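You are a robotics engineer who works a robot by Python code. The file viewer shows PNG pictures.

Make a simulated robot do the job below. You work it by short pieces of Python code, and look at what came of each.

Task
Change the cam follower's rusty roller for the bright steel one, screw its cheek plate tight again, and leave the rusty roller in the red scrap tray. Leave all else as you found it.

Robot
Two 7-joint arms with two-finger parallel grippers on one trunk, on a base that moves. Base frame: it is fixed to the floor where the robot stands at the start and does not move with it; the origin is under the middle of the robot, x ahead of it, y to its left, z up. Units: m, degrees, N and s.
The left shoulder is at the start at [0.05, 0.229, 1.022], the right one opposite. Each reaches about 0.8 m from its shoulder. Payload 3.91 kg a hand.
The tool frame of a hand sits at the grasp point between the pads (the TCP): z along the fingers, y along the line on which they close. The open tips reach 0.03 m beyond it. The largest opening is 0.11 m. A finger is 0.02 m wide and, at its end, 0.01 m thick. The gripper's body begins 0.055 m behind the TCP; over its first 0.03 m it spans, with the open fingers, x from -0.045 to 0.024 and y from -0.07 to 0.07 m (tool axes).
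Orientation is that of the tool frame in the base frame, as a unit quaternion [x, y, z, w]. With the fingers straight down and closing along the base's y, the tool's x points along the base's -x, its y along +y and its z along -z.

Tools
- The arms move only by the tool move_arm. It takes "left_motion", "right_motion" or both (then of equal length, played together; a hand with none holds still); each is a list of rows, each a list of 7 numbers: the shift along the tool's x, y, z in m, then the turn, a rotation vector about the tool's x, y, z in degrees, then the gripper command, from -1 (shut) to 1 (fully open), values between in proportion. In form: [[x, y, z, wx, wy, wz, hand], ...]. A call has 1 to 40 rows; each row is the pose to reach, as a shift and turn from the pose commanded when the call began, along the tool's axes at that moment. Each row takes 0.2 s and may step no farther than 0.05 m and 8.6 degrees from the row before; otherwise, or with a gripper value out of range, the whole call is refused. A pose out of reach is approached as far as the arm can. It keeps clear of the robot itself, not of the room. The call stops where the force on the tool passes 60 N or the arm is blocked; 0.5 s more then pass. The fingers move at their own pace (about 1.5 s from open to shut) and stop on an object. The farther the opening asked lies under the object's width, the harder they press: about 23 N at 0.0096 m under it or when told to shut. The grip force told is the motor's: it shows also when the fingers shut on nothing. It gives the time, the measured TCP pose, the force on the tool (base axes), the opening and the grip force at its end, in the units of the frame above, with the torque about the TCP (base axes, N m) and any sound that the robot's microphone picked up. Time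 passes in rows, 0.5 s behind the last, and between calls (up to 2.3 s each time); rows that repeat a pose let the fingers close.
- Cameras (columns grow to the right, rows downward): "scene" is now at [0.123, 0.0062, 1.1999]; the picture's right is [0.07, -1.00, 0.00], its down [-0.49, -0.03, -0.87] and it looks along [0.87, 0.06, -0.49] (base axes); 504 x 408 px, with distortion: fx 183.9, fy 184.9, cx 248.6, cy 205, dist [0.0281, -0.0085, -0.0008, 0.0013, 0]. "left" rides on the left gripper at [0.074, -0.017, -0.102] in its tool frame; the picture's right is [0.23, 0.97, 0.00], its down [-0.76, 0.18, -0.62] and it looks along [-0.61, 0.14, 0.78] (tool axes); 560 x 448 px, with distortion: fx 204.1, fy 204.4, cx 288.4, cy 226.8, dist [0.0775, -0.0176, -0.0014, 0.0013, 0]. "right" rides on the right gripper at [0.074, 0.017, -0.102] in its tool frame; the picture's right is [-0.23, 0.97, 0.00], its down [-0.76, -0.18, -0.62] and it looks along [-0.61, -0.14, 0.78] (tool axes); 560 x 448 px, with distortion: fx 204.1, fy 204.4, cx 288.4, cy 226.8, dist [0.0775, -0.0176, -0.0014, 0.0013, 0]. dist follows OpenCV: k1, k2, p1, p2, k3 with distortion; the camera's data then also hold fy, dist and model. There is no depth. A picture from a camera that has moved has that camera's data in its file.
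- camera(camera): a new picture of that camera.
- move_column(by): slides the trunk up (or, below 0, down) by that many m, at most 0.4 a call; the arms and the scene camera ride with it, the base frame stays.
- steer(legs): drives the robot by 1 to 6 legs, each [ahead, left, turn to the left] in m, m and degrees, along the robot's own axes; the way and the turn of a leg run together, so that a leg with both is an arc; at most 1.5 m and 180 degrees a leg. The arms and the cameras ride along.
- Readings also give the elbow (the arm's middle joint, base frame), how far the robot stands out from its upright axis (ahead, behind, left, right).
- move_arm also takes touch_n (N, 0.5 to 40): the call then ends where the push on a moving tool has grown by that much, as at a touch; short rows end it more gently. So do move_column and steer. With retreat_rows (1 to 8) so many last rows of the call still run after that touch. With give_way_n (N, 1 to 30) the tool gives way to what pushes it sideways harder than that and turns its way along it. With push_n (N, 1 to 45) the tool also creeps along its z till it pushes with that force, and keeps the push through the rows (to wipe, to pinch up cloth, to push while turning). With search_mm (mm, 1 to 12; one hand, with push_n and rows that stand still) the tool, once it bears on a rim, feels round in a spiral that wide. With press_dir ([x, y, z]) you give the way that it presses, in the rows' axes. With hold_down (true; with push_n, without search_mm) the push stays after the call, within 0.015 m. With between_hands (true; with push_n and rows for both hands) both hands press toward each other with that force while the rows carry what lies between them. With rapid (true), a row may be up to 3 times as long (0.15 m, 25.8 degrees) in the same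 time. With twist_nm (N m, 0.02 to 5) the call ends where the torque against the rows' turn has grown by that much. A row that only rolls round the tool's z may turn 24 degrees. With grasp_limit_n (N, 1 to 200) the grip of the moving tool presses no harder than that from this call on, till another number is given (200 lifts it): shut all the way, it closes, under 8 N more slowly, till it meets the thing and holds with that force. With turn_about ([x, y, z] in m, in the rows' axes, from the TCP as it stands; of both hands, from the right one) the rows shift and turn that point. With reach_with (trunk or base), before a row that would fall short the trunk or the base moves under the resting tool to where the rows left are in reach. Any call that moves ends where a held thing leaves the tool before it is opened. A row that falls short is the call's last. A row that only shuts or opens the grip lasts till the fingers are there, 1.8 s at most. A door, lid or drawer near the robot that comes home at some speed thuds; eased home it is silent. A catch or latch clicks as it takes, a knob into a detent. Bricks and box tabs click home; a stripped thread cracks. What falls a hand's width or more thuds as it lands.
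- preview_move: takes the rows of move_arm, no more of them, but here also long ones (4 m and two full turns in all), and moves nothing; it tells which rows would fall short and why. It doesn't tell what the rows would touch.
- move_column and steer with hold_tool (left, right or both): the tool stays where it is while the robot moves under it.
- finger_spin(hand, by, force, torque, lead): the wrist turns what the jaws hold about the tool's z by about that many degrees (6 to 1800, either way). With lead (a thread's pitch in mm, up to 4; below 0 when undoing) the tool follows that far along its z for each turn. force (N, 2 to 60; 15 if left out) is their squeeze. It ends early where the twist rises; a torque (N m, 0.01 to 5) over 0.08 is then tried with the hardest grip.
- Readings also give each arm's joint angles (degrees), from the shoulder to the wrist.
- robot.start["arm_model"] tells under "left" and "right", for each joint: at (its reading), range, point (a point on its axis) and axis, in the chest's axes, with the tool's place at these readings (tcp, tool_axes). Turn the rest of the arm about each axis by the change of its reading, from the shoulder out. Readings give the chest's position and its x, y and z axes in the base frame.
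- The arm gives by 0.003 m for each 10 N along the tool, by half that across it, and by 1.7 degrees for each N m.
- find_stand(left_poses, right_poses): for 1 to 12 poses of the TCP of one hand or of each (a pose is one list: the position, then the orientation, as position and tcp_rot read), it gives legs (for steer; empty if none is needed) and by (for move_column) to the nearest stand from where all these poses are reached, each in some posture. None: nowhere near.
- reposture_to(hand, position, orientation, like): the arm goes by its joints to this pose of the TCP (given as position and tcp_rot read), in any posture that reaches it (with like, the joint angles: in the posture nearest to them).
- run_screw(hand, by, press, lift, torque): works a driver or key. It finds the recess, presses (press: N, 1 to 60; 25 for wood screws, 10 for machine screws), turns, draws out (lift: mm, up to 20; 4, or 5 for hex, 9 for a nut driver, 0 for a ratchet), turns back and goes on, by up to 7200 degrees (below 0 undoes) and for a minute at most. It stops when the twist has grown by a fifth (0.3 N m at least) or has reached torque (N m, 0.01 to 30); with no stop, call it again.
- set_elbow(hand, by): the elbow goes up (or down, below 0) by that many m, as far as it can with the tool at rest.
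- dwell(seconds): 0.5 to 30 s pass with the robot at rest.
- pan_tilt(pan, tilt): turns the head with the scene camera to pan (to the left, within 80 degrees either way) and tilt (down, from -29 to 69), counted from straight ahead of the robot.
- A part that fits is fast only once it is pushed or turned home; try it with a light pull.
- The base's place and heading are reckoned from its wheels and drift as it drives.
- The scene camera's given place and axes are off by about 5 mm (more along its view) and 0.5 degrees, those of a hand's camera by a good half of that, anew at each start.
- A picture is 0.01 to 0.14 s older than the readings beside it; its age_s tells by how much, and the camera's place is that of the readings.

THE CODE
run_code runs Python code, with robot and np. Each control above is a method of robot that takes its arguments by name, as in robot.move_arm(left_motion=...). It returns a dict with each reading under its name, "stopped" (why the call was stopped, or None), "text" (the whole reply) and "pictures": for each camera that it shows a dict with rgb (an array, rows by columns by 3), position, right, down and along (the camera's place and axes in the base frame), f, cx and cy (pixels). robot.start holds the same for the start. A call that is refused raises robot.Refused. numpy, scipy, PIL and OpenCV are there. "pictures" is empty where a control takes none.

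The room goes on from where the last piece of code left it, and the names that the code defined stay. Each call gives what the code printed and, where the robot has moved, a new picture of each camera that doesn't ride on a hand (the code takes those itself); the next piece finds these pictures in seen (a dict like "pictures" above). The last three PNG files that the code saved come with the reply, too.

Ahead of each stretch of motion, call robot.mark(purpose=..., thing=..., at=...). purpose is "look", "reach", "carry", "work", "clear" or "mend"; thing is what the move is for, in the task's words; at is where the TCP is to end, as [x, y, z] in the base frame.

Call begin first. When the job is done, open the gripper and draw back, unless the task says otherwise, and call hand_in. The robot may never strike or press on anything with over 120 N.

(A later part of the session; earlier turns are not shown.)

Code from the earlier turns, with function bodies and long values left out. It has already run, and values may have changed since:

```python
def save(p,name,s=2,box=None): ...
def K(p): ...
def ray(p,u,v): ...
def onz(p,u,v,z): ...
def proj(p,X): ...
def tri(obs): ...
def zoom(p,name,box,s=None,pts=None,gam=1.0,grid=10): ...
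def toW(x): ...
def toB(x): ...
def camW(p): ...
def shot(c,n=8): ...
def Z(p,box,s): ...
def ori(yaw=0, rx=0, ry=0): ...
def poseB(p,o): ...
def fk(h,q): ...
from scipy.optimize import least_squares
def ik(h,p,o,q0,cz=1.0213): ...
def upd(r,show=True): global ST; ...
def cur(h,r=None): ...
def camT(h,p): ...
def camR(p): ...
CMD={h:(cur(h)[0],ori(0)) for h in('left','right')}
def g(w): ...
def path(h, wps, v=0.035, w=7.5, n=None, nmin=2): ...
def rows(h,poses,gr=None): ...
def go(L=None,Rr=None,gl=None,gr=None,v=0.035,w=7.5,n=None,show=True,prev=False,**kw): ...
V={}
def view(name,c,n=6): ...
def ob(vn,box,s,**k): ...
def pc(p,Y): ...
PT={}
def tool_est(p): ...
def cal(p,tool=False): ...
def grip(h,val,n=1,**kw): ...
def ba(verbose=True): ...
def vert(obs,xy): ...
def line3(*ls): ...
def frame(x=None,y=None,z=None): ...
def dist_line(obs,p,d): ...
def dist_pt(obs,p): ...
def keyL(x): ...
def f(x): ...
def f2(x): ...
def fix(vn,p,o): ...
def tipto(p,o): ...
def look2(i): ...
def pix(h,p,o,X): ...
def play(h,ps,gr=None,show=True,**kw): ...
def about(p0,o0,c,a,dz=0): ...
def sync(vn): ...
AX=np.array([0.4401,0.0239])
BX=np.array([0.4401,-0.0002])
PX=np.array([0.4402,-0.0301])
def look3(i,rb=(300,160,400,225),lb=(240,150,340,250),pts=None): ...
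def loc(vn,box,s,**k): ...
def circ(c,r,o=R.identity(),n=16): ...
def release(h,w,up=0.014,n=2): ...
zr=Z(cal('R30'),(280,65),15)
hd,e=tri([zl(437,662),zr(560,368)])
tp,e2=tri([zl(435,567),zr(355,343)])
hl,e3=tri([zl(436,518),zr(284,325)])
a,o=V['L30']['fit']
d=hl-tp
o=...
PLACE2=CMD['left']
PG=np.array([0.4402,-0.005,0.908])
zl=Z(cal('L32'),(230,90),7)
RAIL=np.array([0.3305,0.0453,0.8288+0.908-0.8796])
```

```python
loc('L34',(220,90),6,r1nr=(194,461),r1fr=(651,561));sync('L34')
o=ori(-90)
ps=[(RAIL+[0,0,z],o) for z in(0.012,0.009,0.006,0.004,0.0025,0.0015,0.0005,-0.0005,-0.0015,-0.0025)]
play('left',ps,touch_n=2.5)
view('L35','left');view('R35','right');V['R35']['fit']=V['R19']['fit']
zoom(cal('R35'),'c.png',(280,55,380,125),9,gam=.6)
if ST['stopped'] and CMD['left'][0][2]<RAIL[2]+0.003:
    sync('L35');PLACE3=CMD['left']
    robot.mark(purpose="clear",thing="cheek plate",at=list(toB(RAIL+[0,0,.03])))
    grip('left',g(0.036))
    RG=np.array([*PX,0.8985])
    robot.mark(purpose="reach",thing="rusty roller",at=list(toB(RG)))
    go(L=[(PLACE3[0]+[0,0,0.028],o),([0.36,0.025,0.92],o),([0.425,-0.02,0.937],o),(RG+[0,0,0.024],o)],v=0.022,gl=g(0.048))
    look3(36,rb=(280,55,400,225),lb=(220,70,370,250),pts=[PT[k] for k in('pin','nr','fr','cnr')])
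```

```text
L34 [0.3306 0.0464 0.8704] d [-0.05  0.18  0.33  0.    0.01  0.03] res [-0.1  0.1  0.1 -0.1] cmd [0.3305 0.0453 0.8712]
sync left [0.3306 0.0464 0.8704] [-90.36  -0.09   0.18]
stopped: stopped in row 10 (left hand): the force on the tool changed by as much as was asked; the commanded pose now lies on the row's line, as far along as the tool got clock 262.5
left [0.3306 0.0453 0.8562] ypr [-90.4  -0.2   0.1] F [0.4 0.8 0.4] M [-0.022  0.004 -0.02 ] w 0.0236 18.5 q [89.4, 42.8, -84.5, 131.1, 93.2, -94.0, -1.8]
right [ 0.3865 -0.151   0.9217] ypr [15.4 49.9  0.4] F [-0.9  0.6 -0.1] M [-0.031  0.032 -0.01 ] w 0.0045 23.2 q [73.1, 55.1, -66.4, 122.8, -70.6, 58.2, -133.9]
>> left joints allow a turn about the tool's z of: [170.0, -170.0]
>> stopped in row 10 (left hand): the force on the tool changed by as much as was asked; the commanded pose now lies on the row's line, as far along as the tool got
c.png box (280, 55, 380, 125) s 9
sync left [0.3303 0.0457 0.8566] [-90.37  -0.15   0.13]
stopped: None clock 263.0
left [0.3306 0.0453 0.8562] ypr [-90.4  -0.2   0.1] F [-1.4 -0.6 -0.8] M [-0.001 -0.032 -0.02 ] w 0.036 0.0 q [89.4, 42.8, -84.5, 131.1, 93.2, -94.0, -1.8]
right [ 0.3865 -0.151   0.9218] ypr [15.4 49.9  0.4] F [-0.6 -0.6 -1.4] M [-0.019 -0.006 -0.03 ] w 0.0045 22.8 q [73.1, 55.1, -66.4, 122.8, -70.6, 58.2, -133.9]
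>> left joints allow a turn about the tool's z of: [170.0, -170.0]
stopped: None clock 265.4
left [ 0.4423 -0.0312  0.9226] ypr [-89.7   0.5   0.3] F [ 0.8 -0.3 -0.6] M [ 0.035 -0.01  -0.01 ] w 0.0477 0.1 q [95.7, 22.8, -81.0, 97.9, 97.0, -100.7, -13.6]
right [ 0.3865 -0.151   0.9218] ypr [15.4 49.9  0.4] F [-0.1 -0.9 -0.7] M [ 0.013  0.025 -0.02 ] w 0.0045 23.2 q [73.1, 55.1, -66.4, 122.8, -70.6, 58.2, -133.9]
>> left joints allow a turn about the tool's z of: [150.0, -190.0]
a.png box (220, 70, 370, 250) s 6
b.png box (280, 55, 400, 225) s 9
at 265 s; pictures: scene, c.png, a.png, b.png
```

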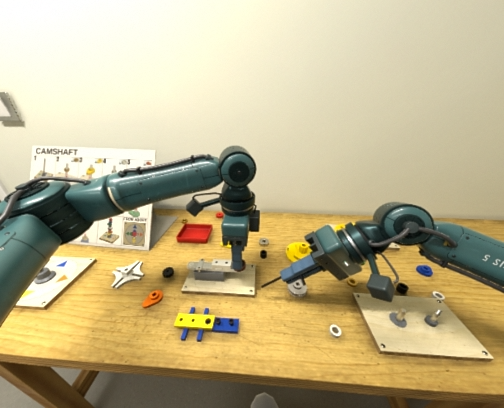

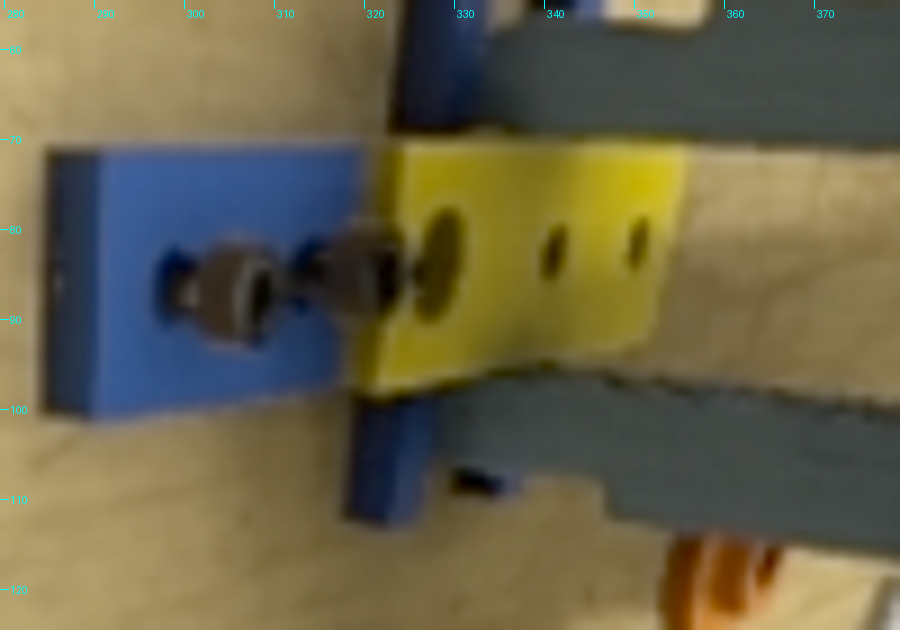

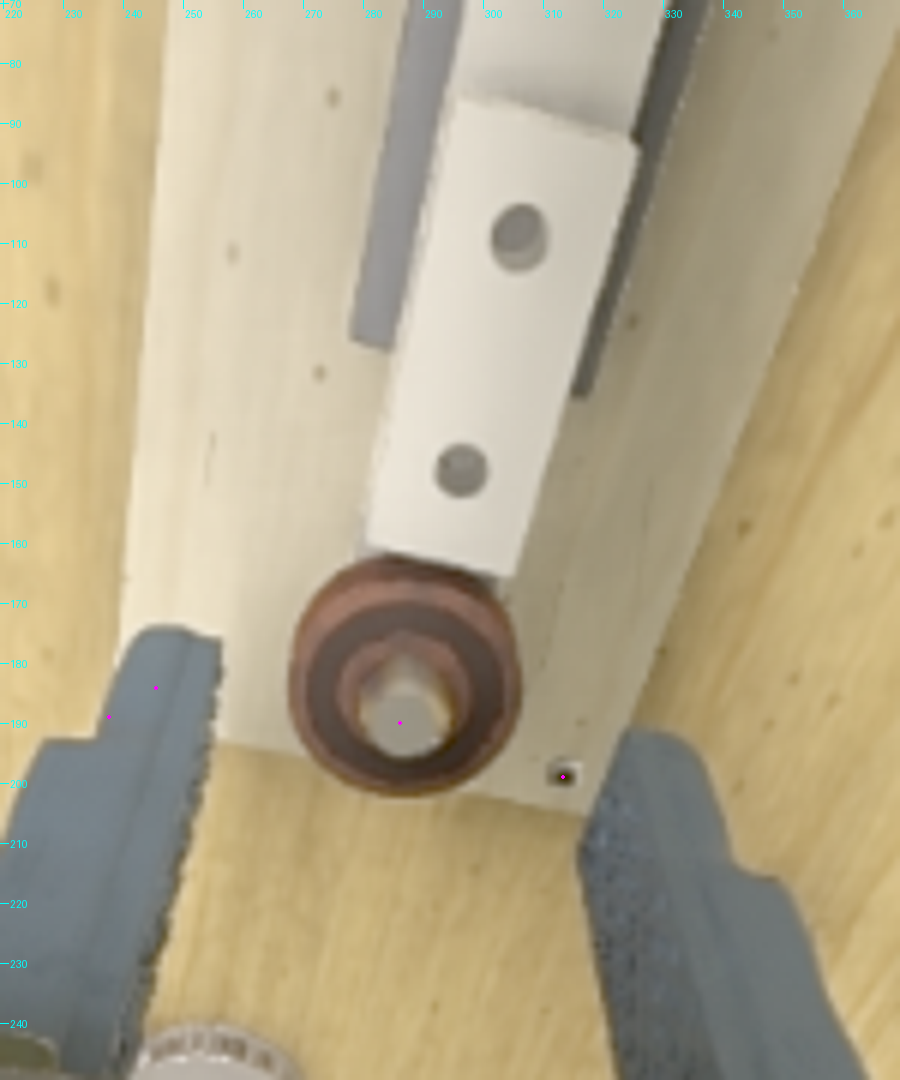

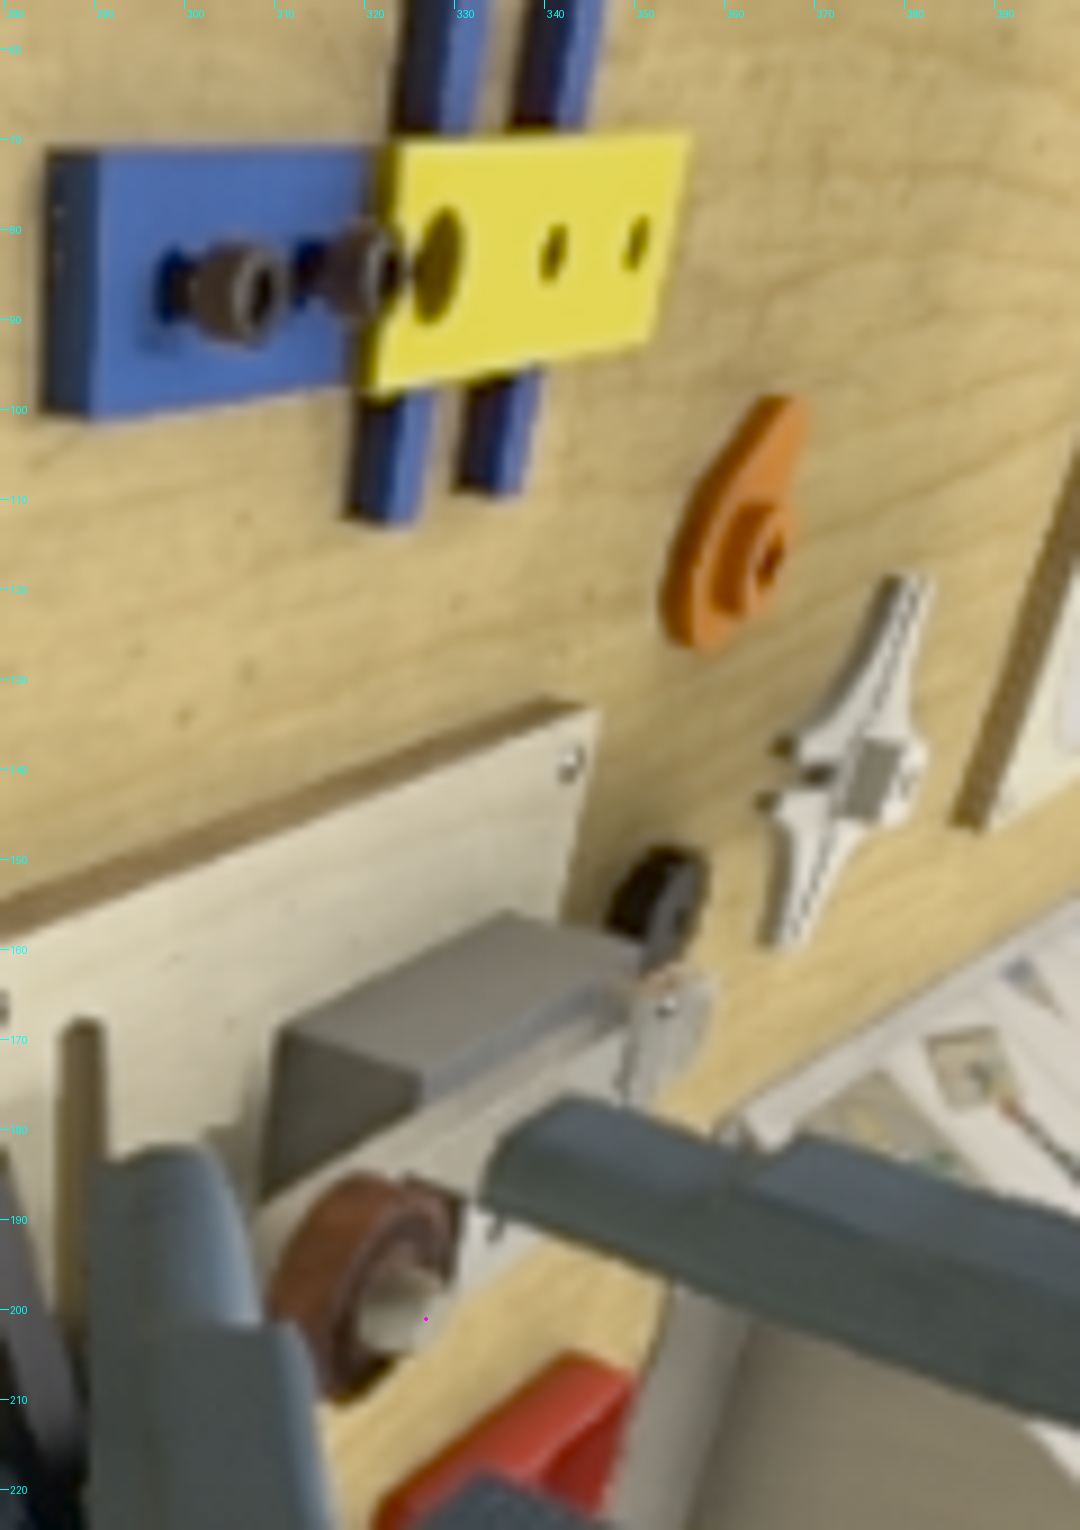

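```python
PT['tA']=np.array([*AX,0.8796]);PT['tB']=np.array([*BX,0.8796])
loc('L36',(220,70),6,pin=(403,721),fr=(564,775),tA=(519,237),tB=(461,471));sync('L36')
zr=Z(cal('R2'),(340,15),6);c2=cal('L2');c18=cal('R18')
print('tray nr',tri([(c2,212,167.5),zr(690,1205),(c18,435,94)]),'nl',tri([(c2,271.5,176.5),zr(1087,1140)]),'fr',tri([(c2,212.3,207),(c18,509,118)]),'fl',tri([(c2,265.3,216.3),zr(990,1328)]))
o=ori(-90)
go(L=[(RG+[0,0,0.012],o),(RG,o)],v=0.009,show=False)
grip('left',-1,grasp_limit_n=20)
look3(37,rb=(290,165,370,230),lb=(230,110,350,240),pts=[PT[k] for k in('pin','tA','tB')])
TRAY=np.array([0.607,0.135,0.853])
robot.mark(purpose="carry",thing="rusty roller",at=list(toB(TRAY)))
go(L=[(RG+[0,0,0.024],o)],v=0.005,touch_n=7)
view('L38','left');zoom(cal('L38'),'c.png',(230,110,350,240),7,gam=.6)
```

```text
L36 [ 0.4417 -0.0306  0.9229] d [-0.26 -0.3   0.16  0.   -0.02  0.01] res [-0.1 -0.1  0.2  0.   0.1 -0.  -0.2  0.1] cmd [ 0.4402 -0.0301  0.9225]
sync left [ 0.4417 -0.0306  0.9229] [-89.77   0.43   0.26]
tray nr (array([0.5695, 0.0872, 0.8362]), [array([ 0., -1.]), array([ 0.6, -2.1]), array([4.9, 3. ])]) nl (array([0.5645, 0.1837, 0.8426]), [array([-1.2,  2.1]), array([ 1.1, -2.2])]) fr (array([0.6507, 0.0873, 0.8347]), [array([ 0.2, -0.2]), array([0.4, 0.4])]) fl (array([0.6458, 0.1877, 0.8411]), [array([-0.2,  0.4]), array([ 0.1, -0.4])])
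stopped: None clock 267.5
left [ 0.4406 -0.0306  0.8993] ypr [-89.8   0.5   0.1] F [2.6 0.6 0.5] M [ 0.006 -0.019  0.02 ] w 0.0311 17.8 q [94.3, 23.5, -83.6, 99.7, 95.2, -97.7, -12.9]
right [ 0.3867 -0.151   0.9217] ypr [15.3 49.9  0.5] F [0.4 0.  0.3] M [0.033 0.063 0.   ] w 0.0045 22.8 q [73.2, 55.1, -66.4, 122.8, -70.5, 58.3, -133.8]
>> left joints allow a turn about the tool's z of: [160.0, -180.0]
a.png box (230, 110, 350, 240) s 7
b.png box (290, 165, 370, 230) s 13
stopped: None clock 269.4
left [ 0.4382 -0.0313  0.9224] ypr [-89.8   0.4   0.1] F [ 0.3 -0.4 -0.2] M [ 0.007  0.013 -0.03 ] w 0.0311 18.2 q [96.4, 23.0, -81.7, 98.7, 97.5, -100.1, -13.0]
right [ 0.3865 -0.151   0.9217] ypr [15.4 49.8  0.4] F [-0.3  0.1 -0.6] M [-0.025  0.013  0.02 ] w 0.0045 22.8 q [73.2, 55.1, -66.4, 122.8, -70.5, 58.3, -133.8]
>> left joints allow a turn about the tool's z of: [160.0, -190.0]
c.png box (230, 110, 350, 240) s 7
at 269 s; pictures: scene, a.png, b.png, c.png
```

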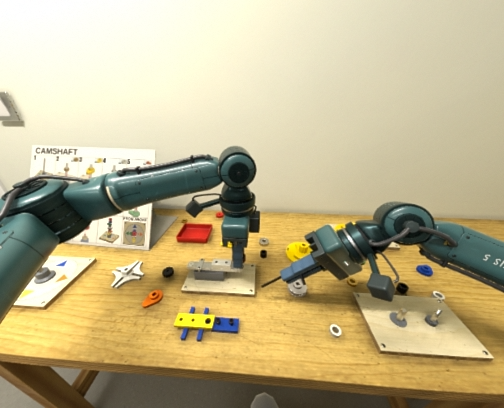

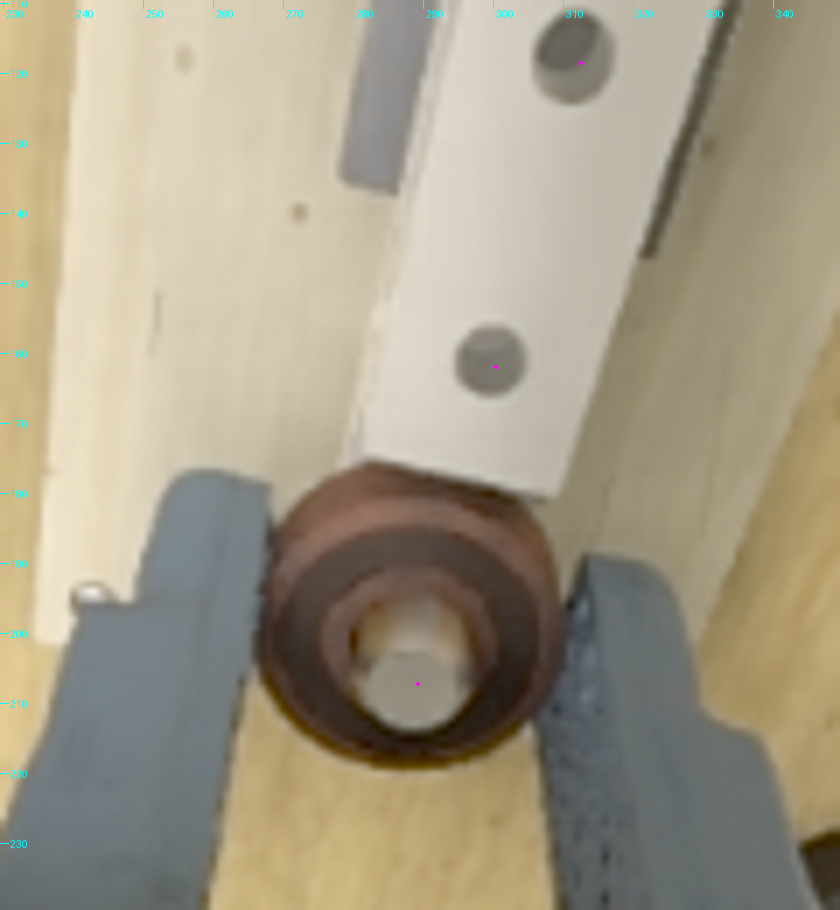

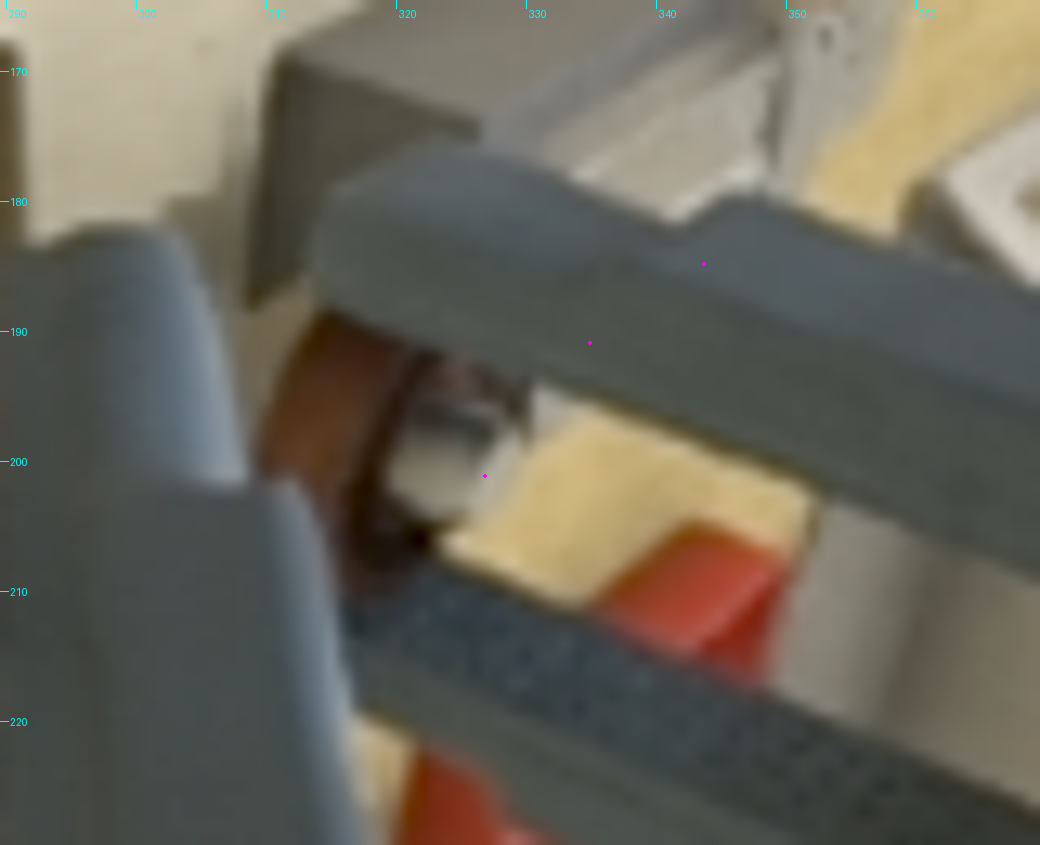

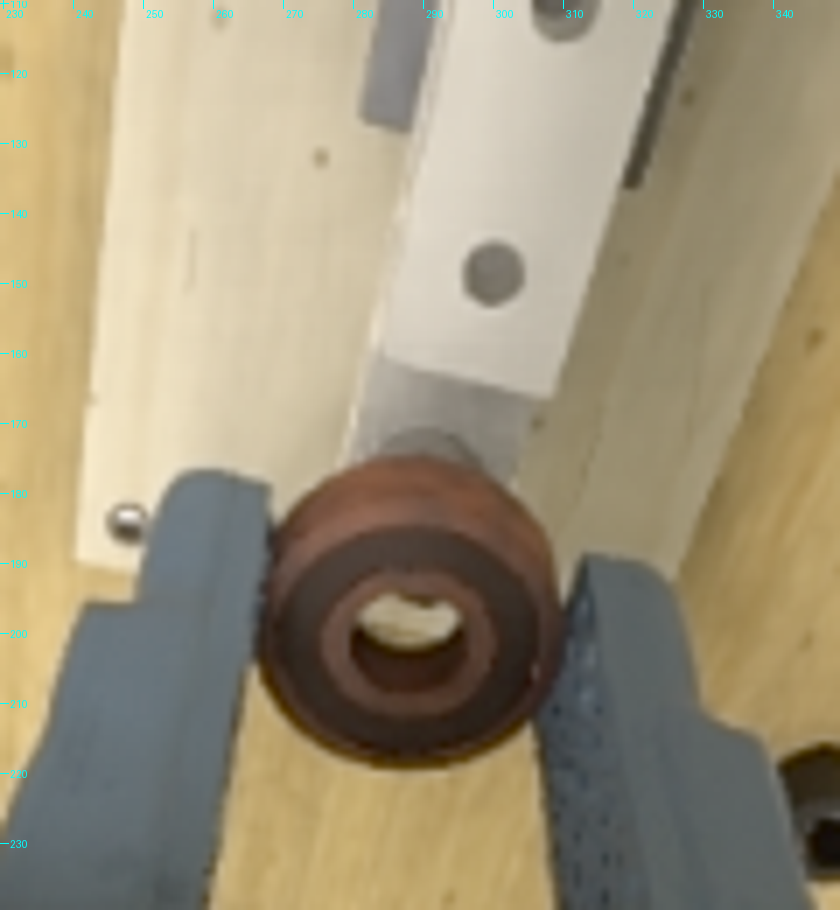

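```python
loc('L37',(230,110),7,tA=(572,58),tB=(491,361),pin=(412,688))
sync('L38')
o=ori(-20);TRAY=np.array([0.609,0.134,0.855])
Lw=[([0.465,-0.01,0.935],ori(-80)),(TRAY+[-0.015,-0.015,0.06],ori(-24)),(TRAY+[0,0,0.028],o)]
go(L=Lw,prev=True);go(L=Lw,v=0.028)
view('L39','left');zoom(cal('L39'),'c.png',(150,80,430,270),4,gam=.7,pts=circ([*TRAY[:2],0.823],0.016)+circ([*TRAY[:2],0.838],0.035))
```

```text
L37 [ 0.4402 -0.0307  0.8979] d [ 0.7  -0.3  -0.67  0.01 -0.01 -0.06] res [ 0.3 -0.  -0.2  0.6 -0.  -0.6] cmd [ 0.4402 -0.0301  0.8985]
sync left [ 0.4381 -0.0306  0.923 ] [-89.78   0.39   0.08]
every row is in reach
stopped: None clock 272.3
left [0.6084 0.1345 0.8821] ypr [-19.9   0.5   0.1] F [0.3 0.5 0. ] M [-0.023 -0.028  0.01 ] w 0.0311 17.6 q [93.7, 27.8, -87.3, 59.6, 90.3, -95.7, 12.1]
right [ 0.3863 -0.151   0.9219] ypr [15.4 49.8  0.4] F [-0.8  0.4 -0.6] M [-0.007 -0.013 -0.04 ] w 0.0045 22.9 q [73.1, 55.1, -66.4, 122.8, -70.6, 58.2, -133.9]
>> left joints allow a turn about the tool's z of: [180.0, -160.0]
c.png box (150, 80, 430, 270) s 4
at 272 s; pictures: scene, c.png
```

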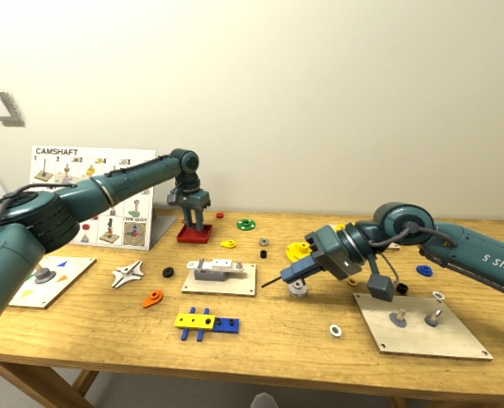

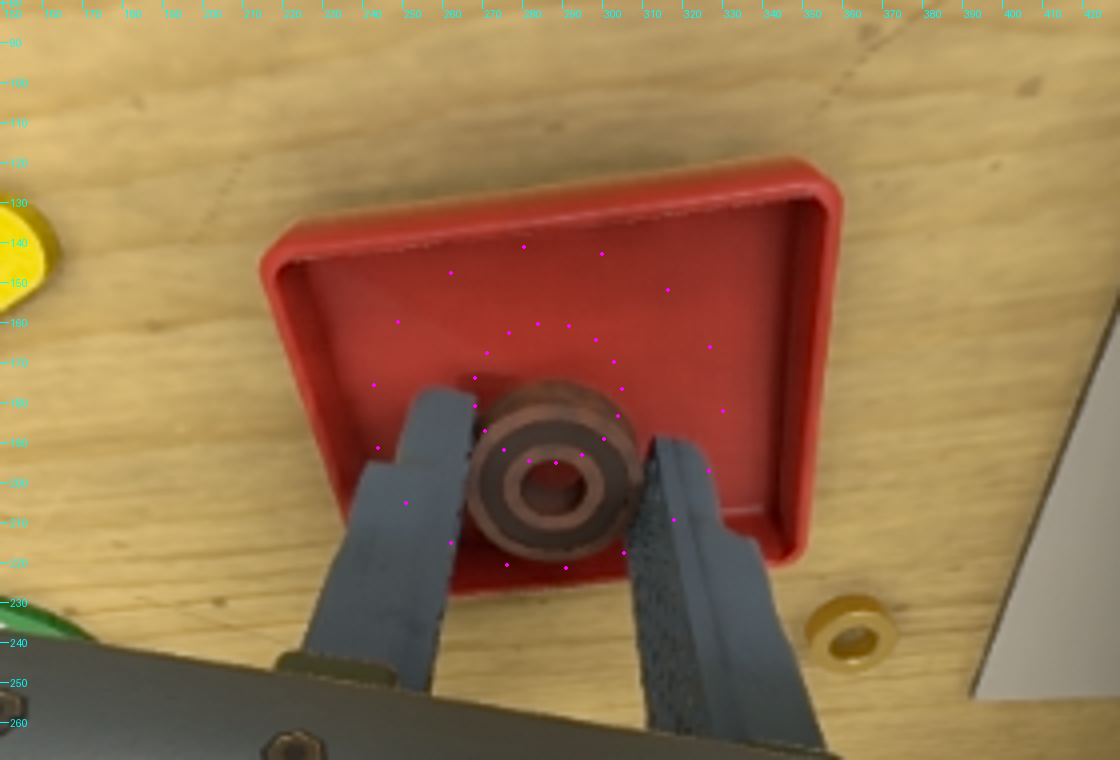

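```python
ps=[(TRAY+[0,0,z],o) for z in(0.025,0.020,0.015,0.011,0.008,0.006,0.004,0.0025,0.001,-0.0005,-0.002,-0.0035,-0.005)]
play('left',ps,touch_n=2.5)
if ST['stopped']:
    robot.mark(purpose="clear",thing="rusty roller",at=list(toB(TRAY+[0,0,.04])))
    grip('left',g(0.046))
    SG=np.array([0.5848,-0.0924,0.8525])
    robot.mark(purpose="reach",thing="bright steel roller",at=list(toB(SG)))
    Lw=[(CMD['left'][0]+[0,0,0.04],o),([0.603,0.09,0.905],ori(-26)),([0.587,-0.07,0.897],ori(-52)),(SG+[0,0,0.028],ori(-55))]
    go(L=Lw,prev=True);go(L=Lw,v=0.028)
    view('L40','left');save(V['L40'],'l.png');zoom(cal('L40'),'c.png',(220,90,360,230),7,gam=.7,pts=circ([*SG[:2],0.8305],0.016)+circ([*SG[:2],0.8305],0.006))
```

```text
stopped: stopped in row 13 (left hand): the force on the tool changed by as much as was asked; the commanded pose now lies on the row's line, as far along as the tool got clock 275.5
left [0.6094 0.1345 0.8543] ypr [-19.8   0.3  -0. ] F [-0.4 -0.1  0.5] M [-0.032 -0.031 -0.02 ] w 0.0311 18.0 q [90.7, 27.9, -87.4, 59.9, 88.8, -93.0, 12.1]
right [ 0.3864 -0.1511  0.9217] ypr [15.4 49.8  0.4] F [ 0.1 -0.4  0.3] M [-0.07  -0.011  0.   ] w 0.0045 23.1 q [73.0, 55.1, -66.4, 122.8, -70.6, 58.2, -133.9]
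>> left joints allow a turn about the tool's z of: [180.0, -160.0]
>> stopped in row 13 (left hand): the force on the tool changed by as much as was asked; the commanded pose now lies on the row's line, as far along as the tool got
stopped: None clock 276.0
left [0.6094 0.1345 0.8544] ypr [-19.8   0.3  -0. ] F [-0.2  0.2 -0.2] M [-0.004 -0.022  0.02 ] w 0.0459 0.0 q [90.7, 27.9, -87.4, 59.9, 88.8, -93.0, 12.1]
right [ 0.3865 -0.151   0.9218] ypr [15.4 49.8  0.4] F [ 0.3 -0.2 -0.2] M [-0.003  0.01  -0.02 ] w 0.0045 22.9 q [73.1, 55.1, -66.4, 122.8, -70.6, 58.2, -133.9]
>> left joints allow a turn about the tool's z of: [180.0, -160.0]
every row is in reach
stopped: None clock 278.9
left [ 0.5838 -0.0929  0.881 ] ypr [-55.1   0.    0. ] F [ 1.2 -0.6 -0.9] M [ 0.025 -0.013 -0.01 ] w 0.0459 0.0 q [93.7, -2.0, -86.8, 46.1, 90.6, -94.8, -6.8]
right [ 0.3864 -0.151   0.9217] ypr [15.4 49.8  0.4] F [-0.3  0.5 -0.1] M [ 0.007  0.013 -0.02 ] w 0.0045 23.4 q [73.2, 55.1, -66.4, 122.8, -70.5, 58.3, -133.8]
>> left joints allow a turn about the tool's z of: [160.0, -180.0]
c.png box (220, 90, 360, 230) s 7
at 279 s; pictures: scene, l.png, c.png
```

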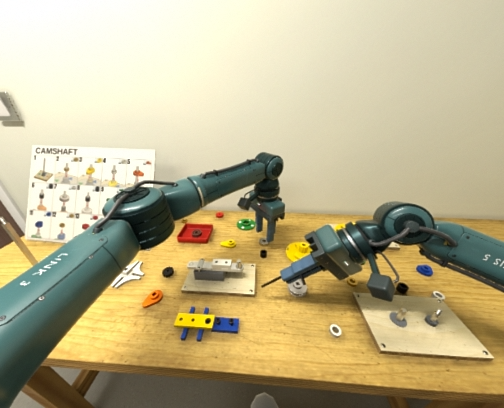

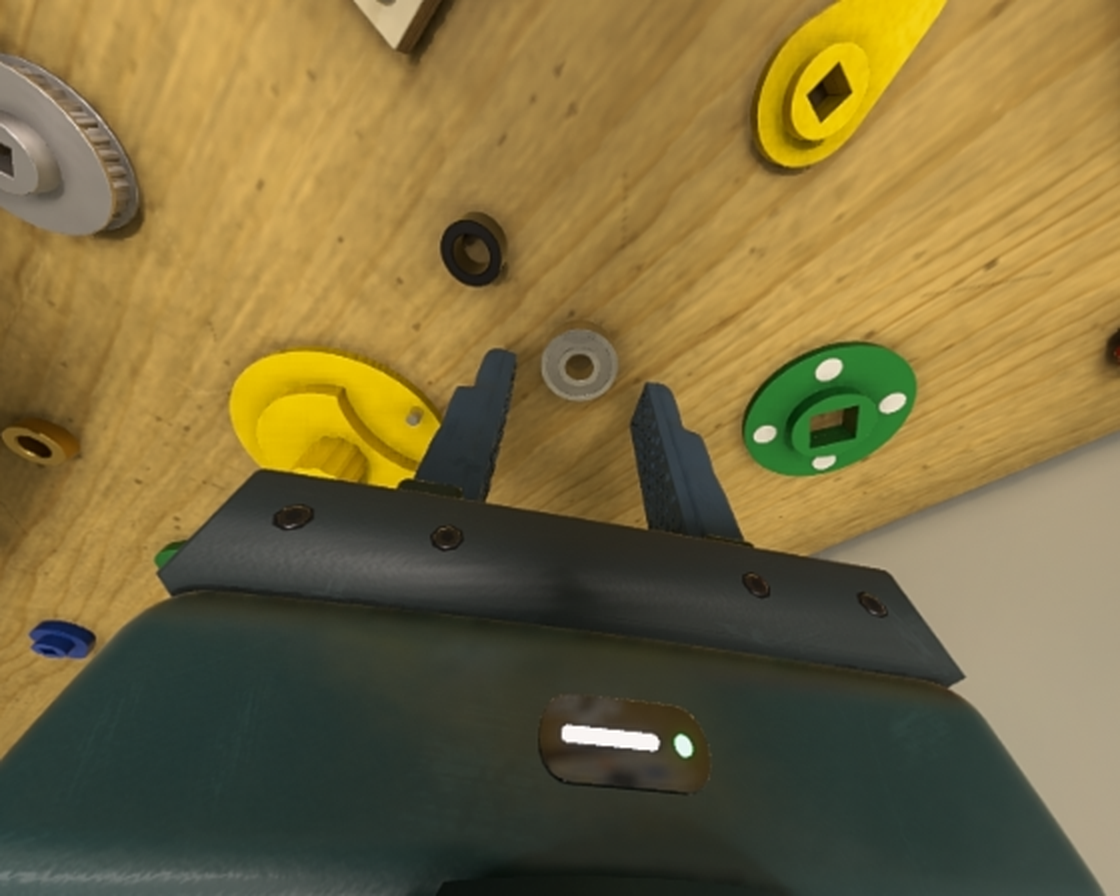

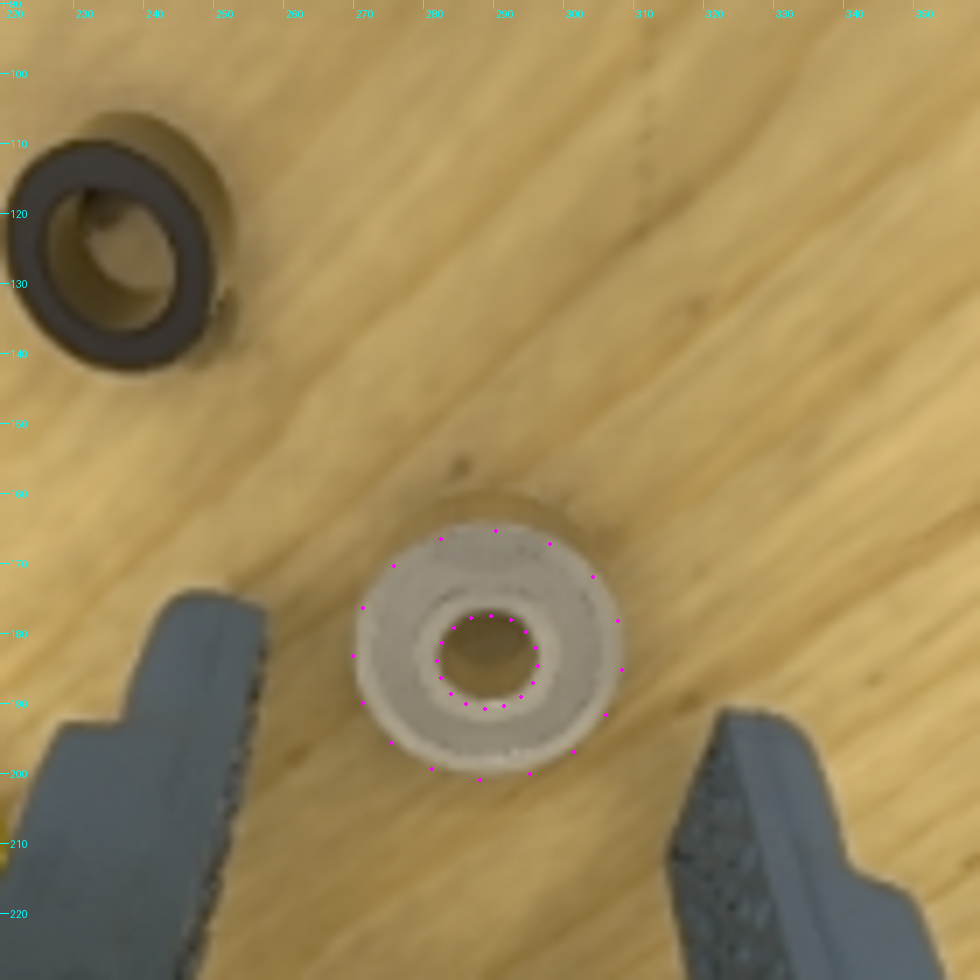

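```python
c=onz(*Z(cal('L40'),(220,90),7)(489,654),0.8302);print(c);sync('L40')
SG=np.array([*c[:2],0.8522]);o=ori(-55)
go(L=[(SG+[0,0,0.014],o),(SG,o)],v=0.009,show=False)
grip('left',-1,grasp_limit_n=20)
view('L41','left')
robot.mark(purpose="carry",thing="bright steel roller",at=list(toB(RG)))
go(L=[(SG+[0,0,0.03],o),([0.55,-0.078,0.925],ori(-63)),([0.465,-0.04,0.94],ori(-87)),(RG+[0,0,0.034],ori(-90)),(RG+[0,0,0.025],ori(-90))],v=0.024)
look3(42,rb=(290,165,370,230),lb=(230,90,350,240),pts=[PT[k] for k in('pin','tA','tB','nr')])
```

```text
[ 0.5841 -0.0916  0.8302]
sync left [ 0.5833 -0.0922  0.8804] [-55.07  -0.02  -0.01]
stopped: None clock 281.3
left [ 0.5856 -0.0917  0.8519] ypr [-54.9   0.    0.1] F [-0.5 -0.1 -0.8] M [0.051 0.037 0.01 ] w 0.0311 17.9 q [90.9, -1.7, -87.4, 46.4, 88.9, -92.5, -6.7]
right [ 0.3865 -0.151   0.9218] ypr [15.4 49.8  0.4] F [ 0.5 -1.5 -0.7] M [-0.015  0.016 -0.03 ] w 0.0045 22.8 q [73.2, 55.1, -66.4, 122.8, -70.5, 58.3, -133.8]
>> left joints allow a turn about the tool's z of: [160.0, -180.0]
stopped: None clock 283.9
left [ 0.4415 -0.0311  0.9239] ypr [-89.9  -0.2  -0. ] F [ 0.9 -0.3 -0.4] M [ 0.013 -0.007  0.02 ] w 0.0311 18.2 q [95.5, 23.3, -80.8, 98.5, 96.8, -100.3, -13.5]
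right [ 0.3866 -0.151   0.9218] ypr [15.4 49.8  0.4] F [ 0.7  0.3 -0.1] M [ 0.004  0.054 -0.02 ] w 0.0045 22.4 q [73.0, 55.1, -66.5, 122.8, -70.6, 58.1, -134.0]
>> left joints allow a turn about the tool's z of: [150.0, -190.0]
a.png box (230, 90, 350, 240) s 7
b.png box (290, 165, 370, 230) s 13
at 284 s; pictures: scene, a.png, b.png
```

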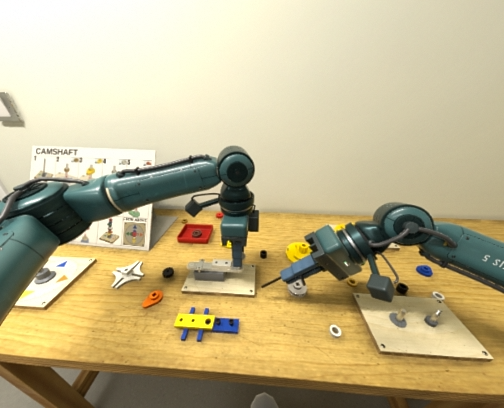

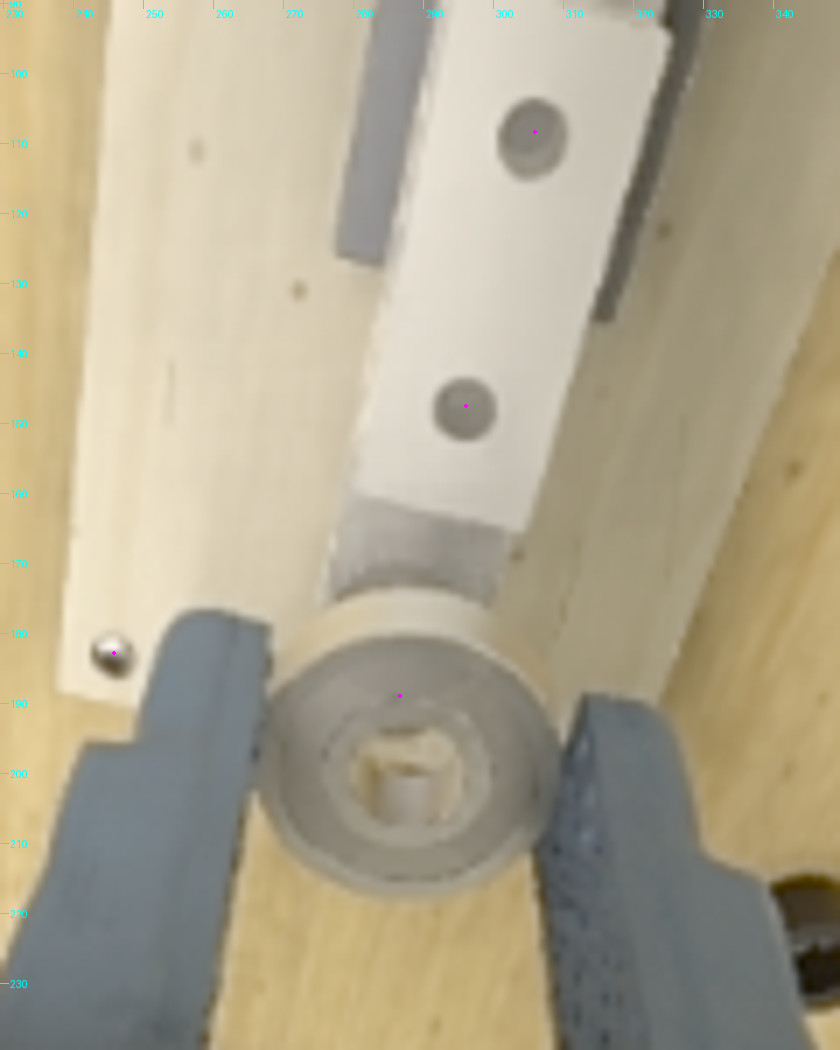

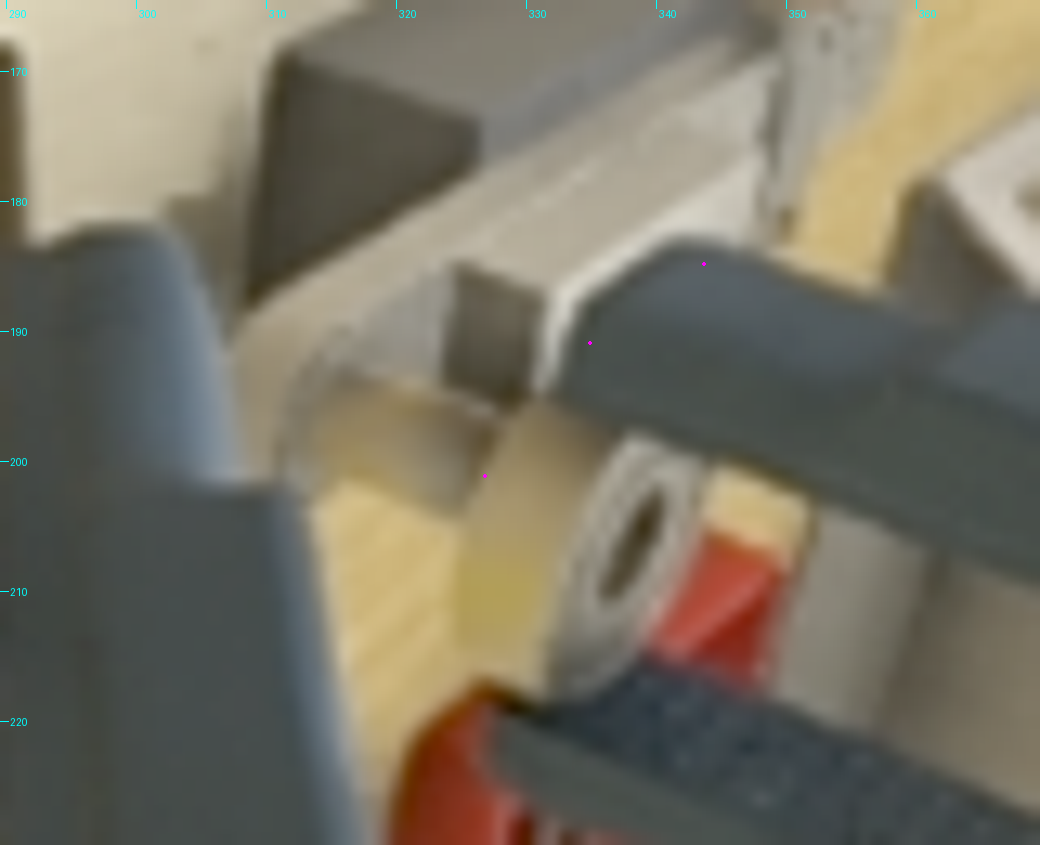

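```python
loc('L42',(230,90),7,tA=(533,139),tB=(465,409),nr=(113,655))
zl=Z(cal('L42'),(230,90),7);zr=Z(cal('R42'),(290,165),13)
bo,e=tri([zl(408,777),zr(633,540)]);print(bo,e);a,o=V['L42']['fit'];print(o.inv().apply(bo-a))
def fitcirc(pts,r,c0):
    def f(x): return np.array([np.linalg.norm(onz(*q,x[2])[:2]-x[:2])-r for q in pts])*1000
    return f
rim=[zl(405,636),zl(405,900),zl(258,770),zl(560,770),zl(300,860),zl(510,672),zl(300,672)]
P=np.array([onz(*q,bo[2])[:2] for q in rim]);s=least_squares(lambda x:np.linalg.norm(P-x[:2],axis=1)-x[2],[*bo[:2],.016]);print(s.x,s.fun)
zoom(cal('L42'),'a.png',(255,165,320,225),14,gam=.8,pts=circ(bo,.016)+circ(bo,.006))
zoom(cal('R42'),'b.png',(300,180,360,225),16,gam=.8,pts=circ(bo,.016)+circ(bo,.006)+circ(PT['pin'],.0057)+circ(PT['pin']-[0,0,.018],.0057))
# reference: rusty roller while on the pin
print('rusty bore',onz(*Z(cal('L37'),(230,110),7)(408,645),0.8765))
```

```text
L42 [ 0.4416 -0.03    0.9238] d [ 0.01  0.47  0.28  0.   -0.01  0.02] res [ 0.  -0.2 -0.1  0.2  0.1  0. ] cmd [ 0.4402 -0.0301  0.9235]
[ 0.4411 -0.03    0.9014] [array([-0.4, -0.4]), array([-0. ,  0.4])]
[ 0.     -0.0006  0.0224]
[ 0.4414 -0.0303  0.0156] [ 0.      0.0001 -0.0002  0.     -0.     -0.0001  0.0002]
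a.png box (255, 165, 320, 225) s 14
b.png box (300, 180, 360, 225) s 16
rusty bore [ 0.4401 -0.0312  0.8765]
at 284 s; pictures: a.png, b.png
```

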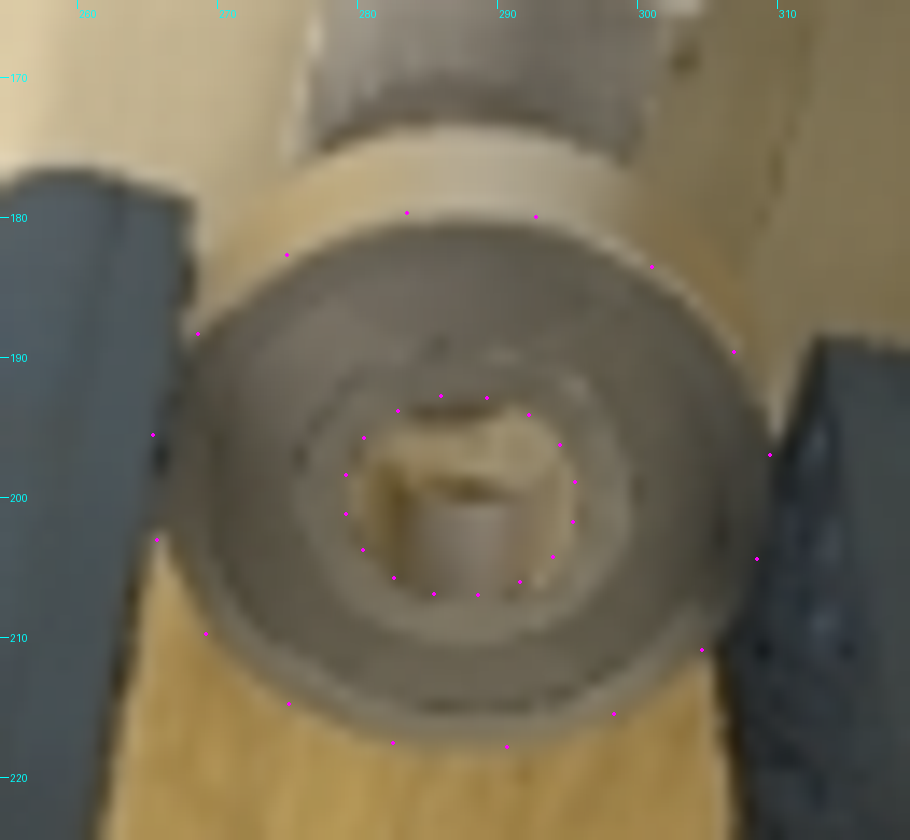

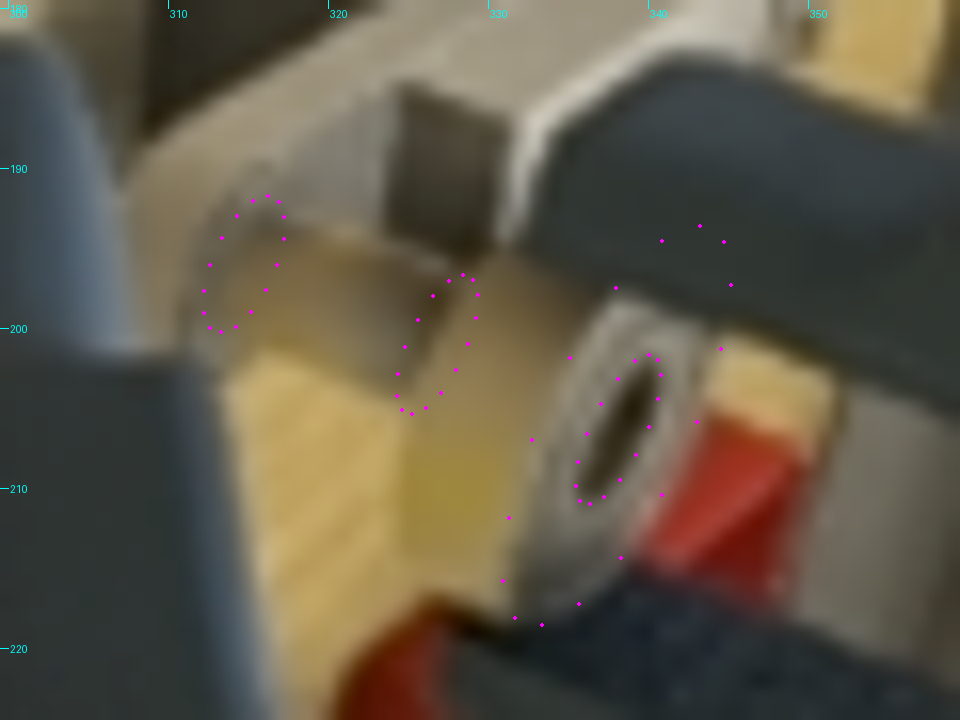

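```python
sync('L42');p0,o=CMD['left'];p1=p0+[-0.0012,0,0]
ps=[(p1-[0,0,z],o) for z in np.r_[0.0005,0.0015,np.arange(0.003,0.010,0.001),np.arange(0.011,0.022,0.002),np.arange(0.022,0.028,0.001)]]
play('left',ps,touch_n=4)
look3(43,rb=(290,165,370,230),lb=(230,90,350,240),pts=[PT[k] for k in('pin','tA','tB','nr')])
```

```text
sync left [ 0.4416 -0.03    0.9238] [-89.85  -0.15  -0.02]
stopped: stopped in row 20 (left hand): the force on the tool changed by as much as was asked; the commanded pose now lies on the row's line, as far along as the tool got clock 288.4
left [ 0.4415 -0.0306  0.9013] ypr [-89.7  -0.2  -0. ] F [-0.1  0.2  0.5] M [0.004 0.022 0.   ] w 0.0311 18.1 q [93.2, 23.7, -82.0, 99.7, 94.5, -98.5, -13.1]
right [ 0.3865 -0.151   0.9217] ypr [15.4 49.8  0.4] F [-0.1 -0.9 -0.3] M [-0.007 -0.013 -0.05 ] w 0.0045 22.5 q [73.0, 55.1, -66.5, 122.8, -70.6, 58.1, -134.0]
>> left joints allow a turn about the tool's z of: [150.0, -180.0]
>> stopped in row 20 (left hand): the force on the tool changed by as much as was asked; the commanded pose now lies on the row's line, as far along as the tool got
a.png box (230, 90, 350, 240) s 7
b.png box (290, 165, 370, 230) s 13
at 288 s; pictures: scene, a.png, b.png
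```

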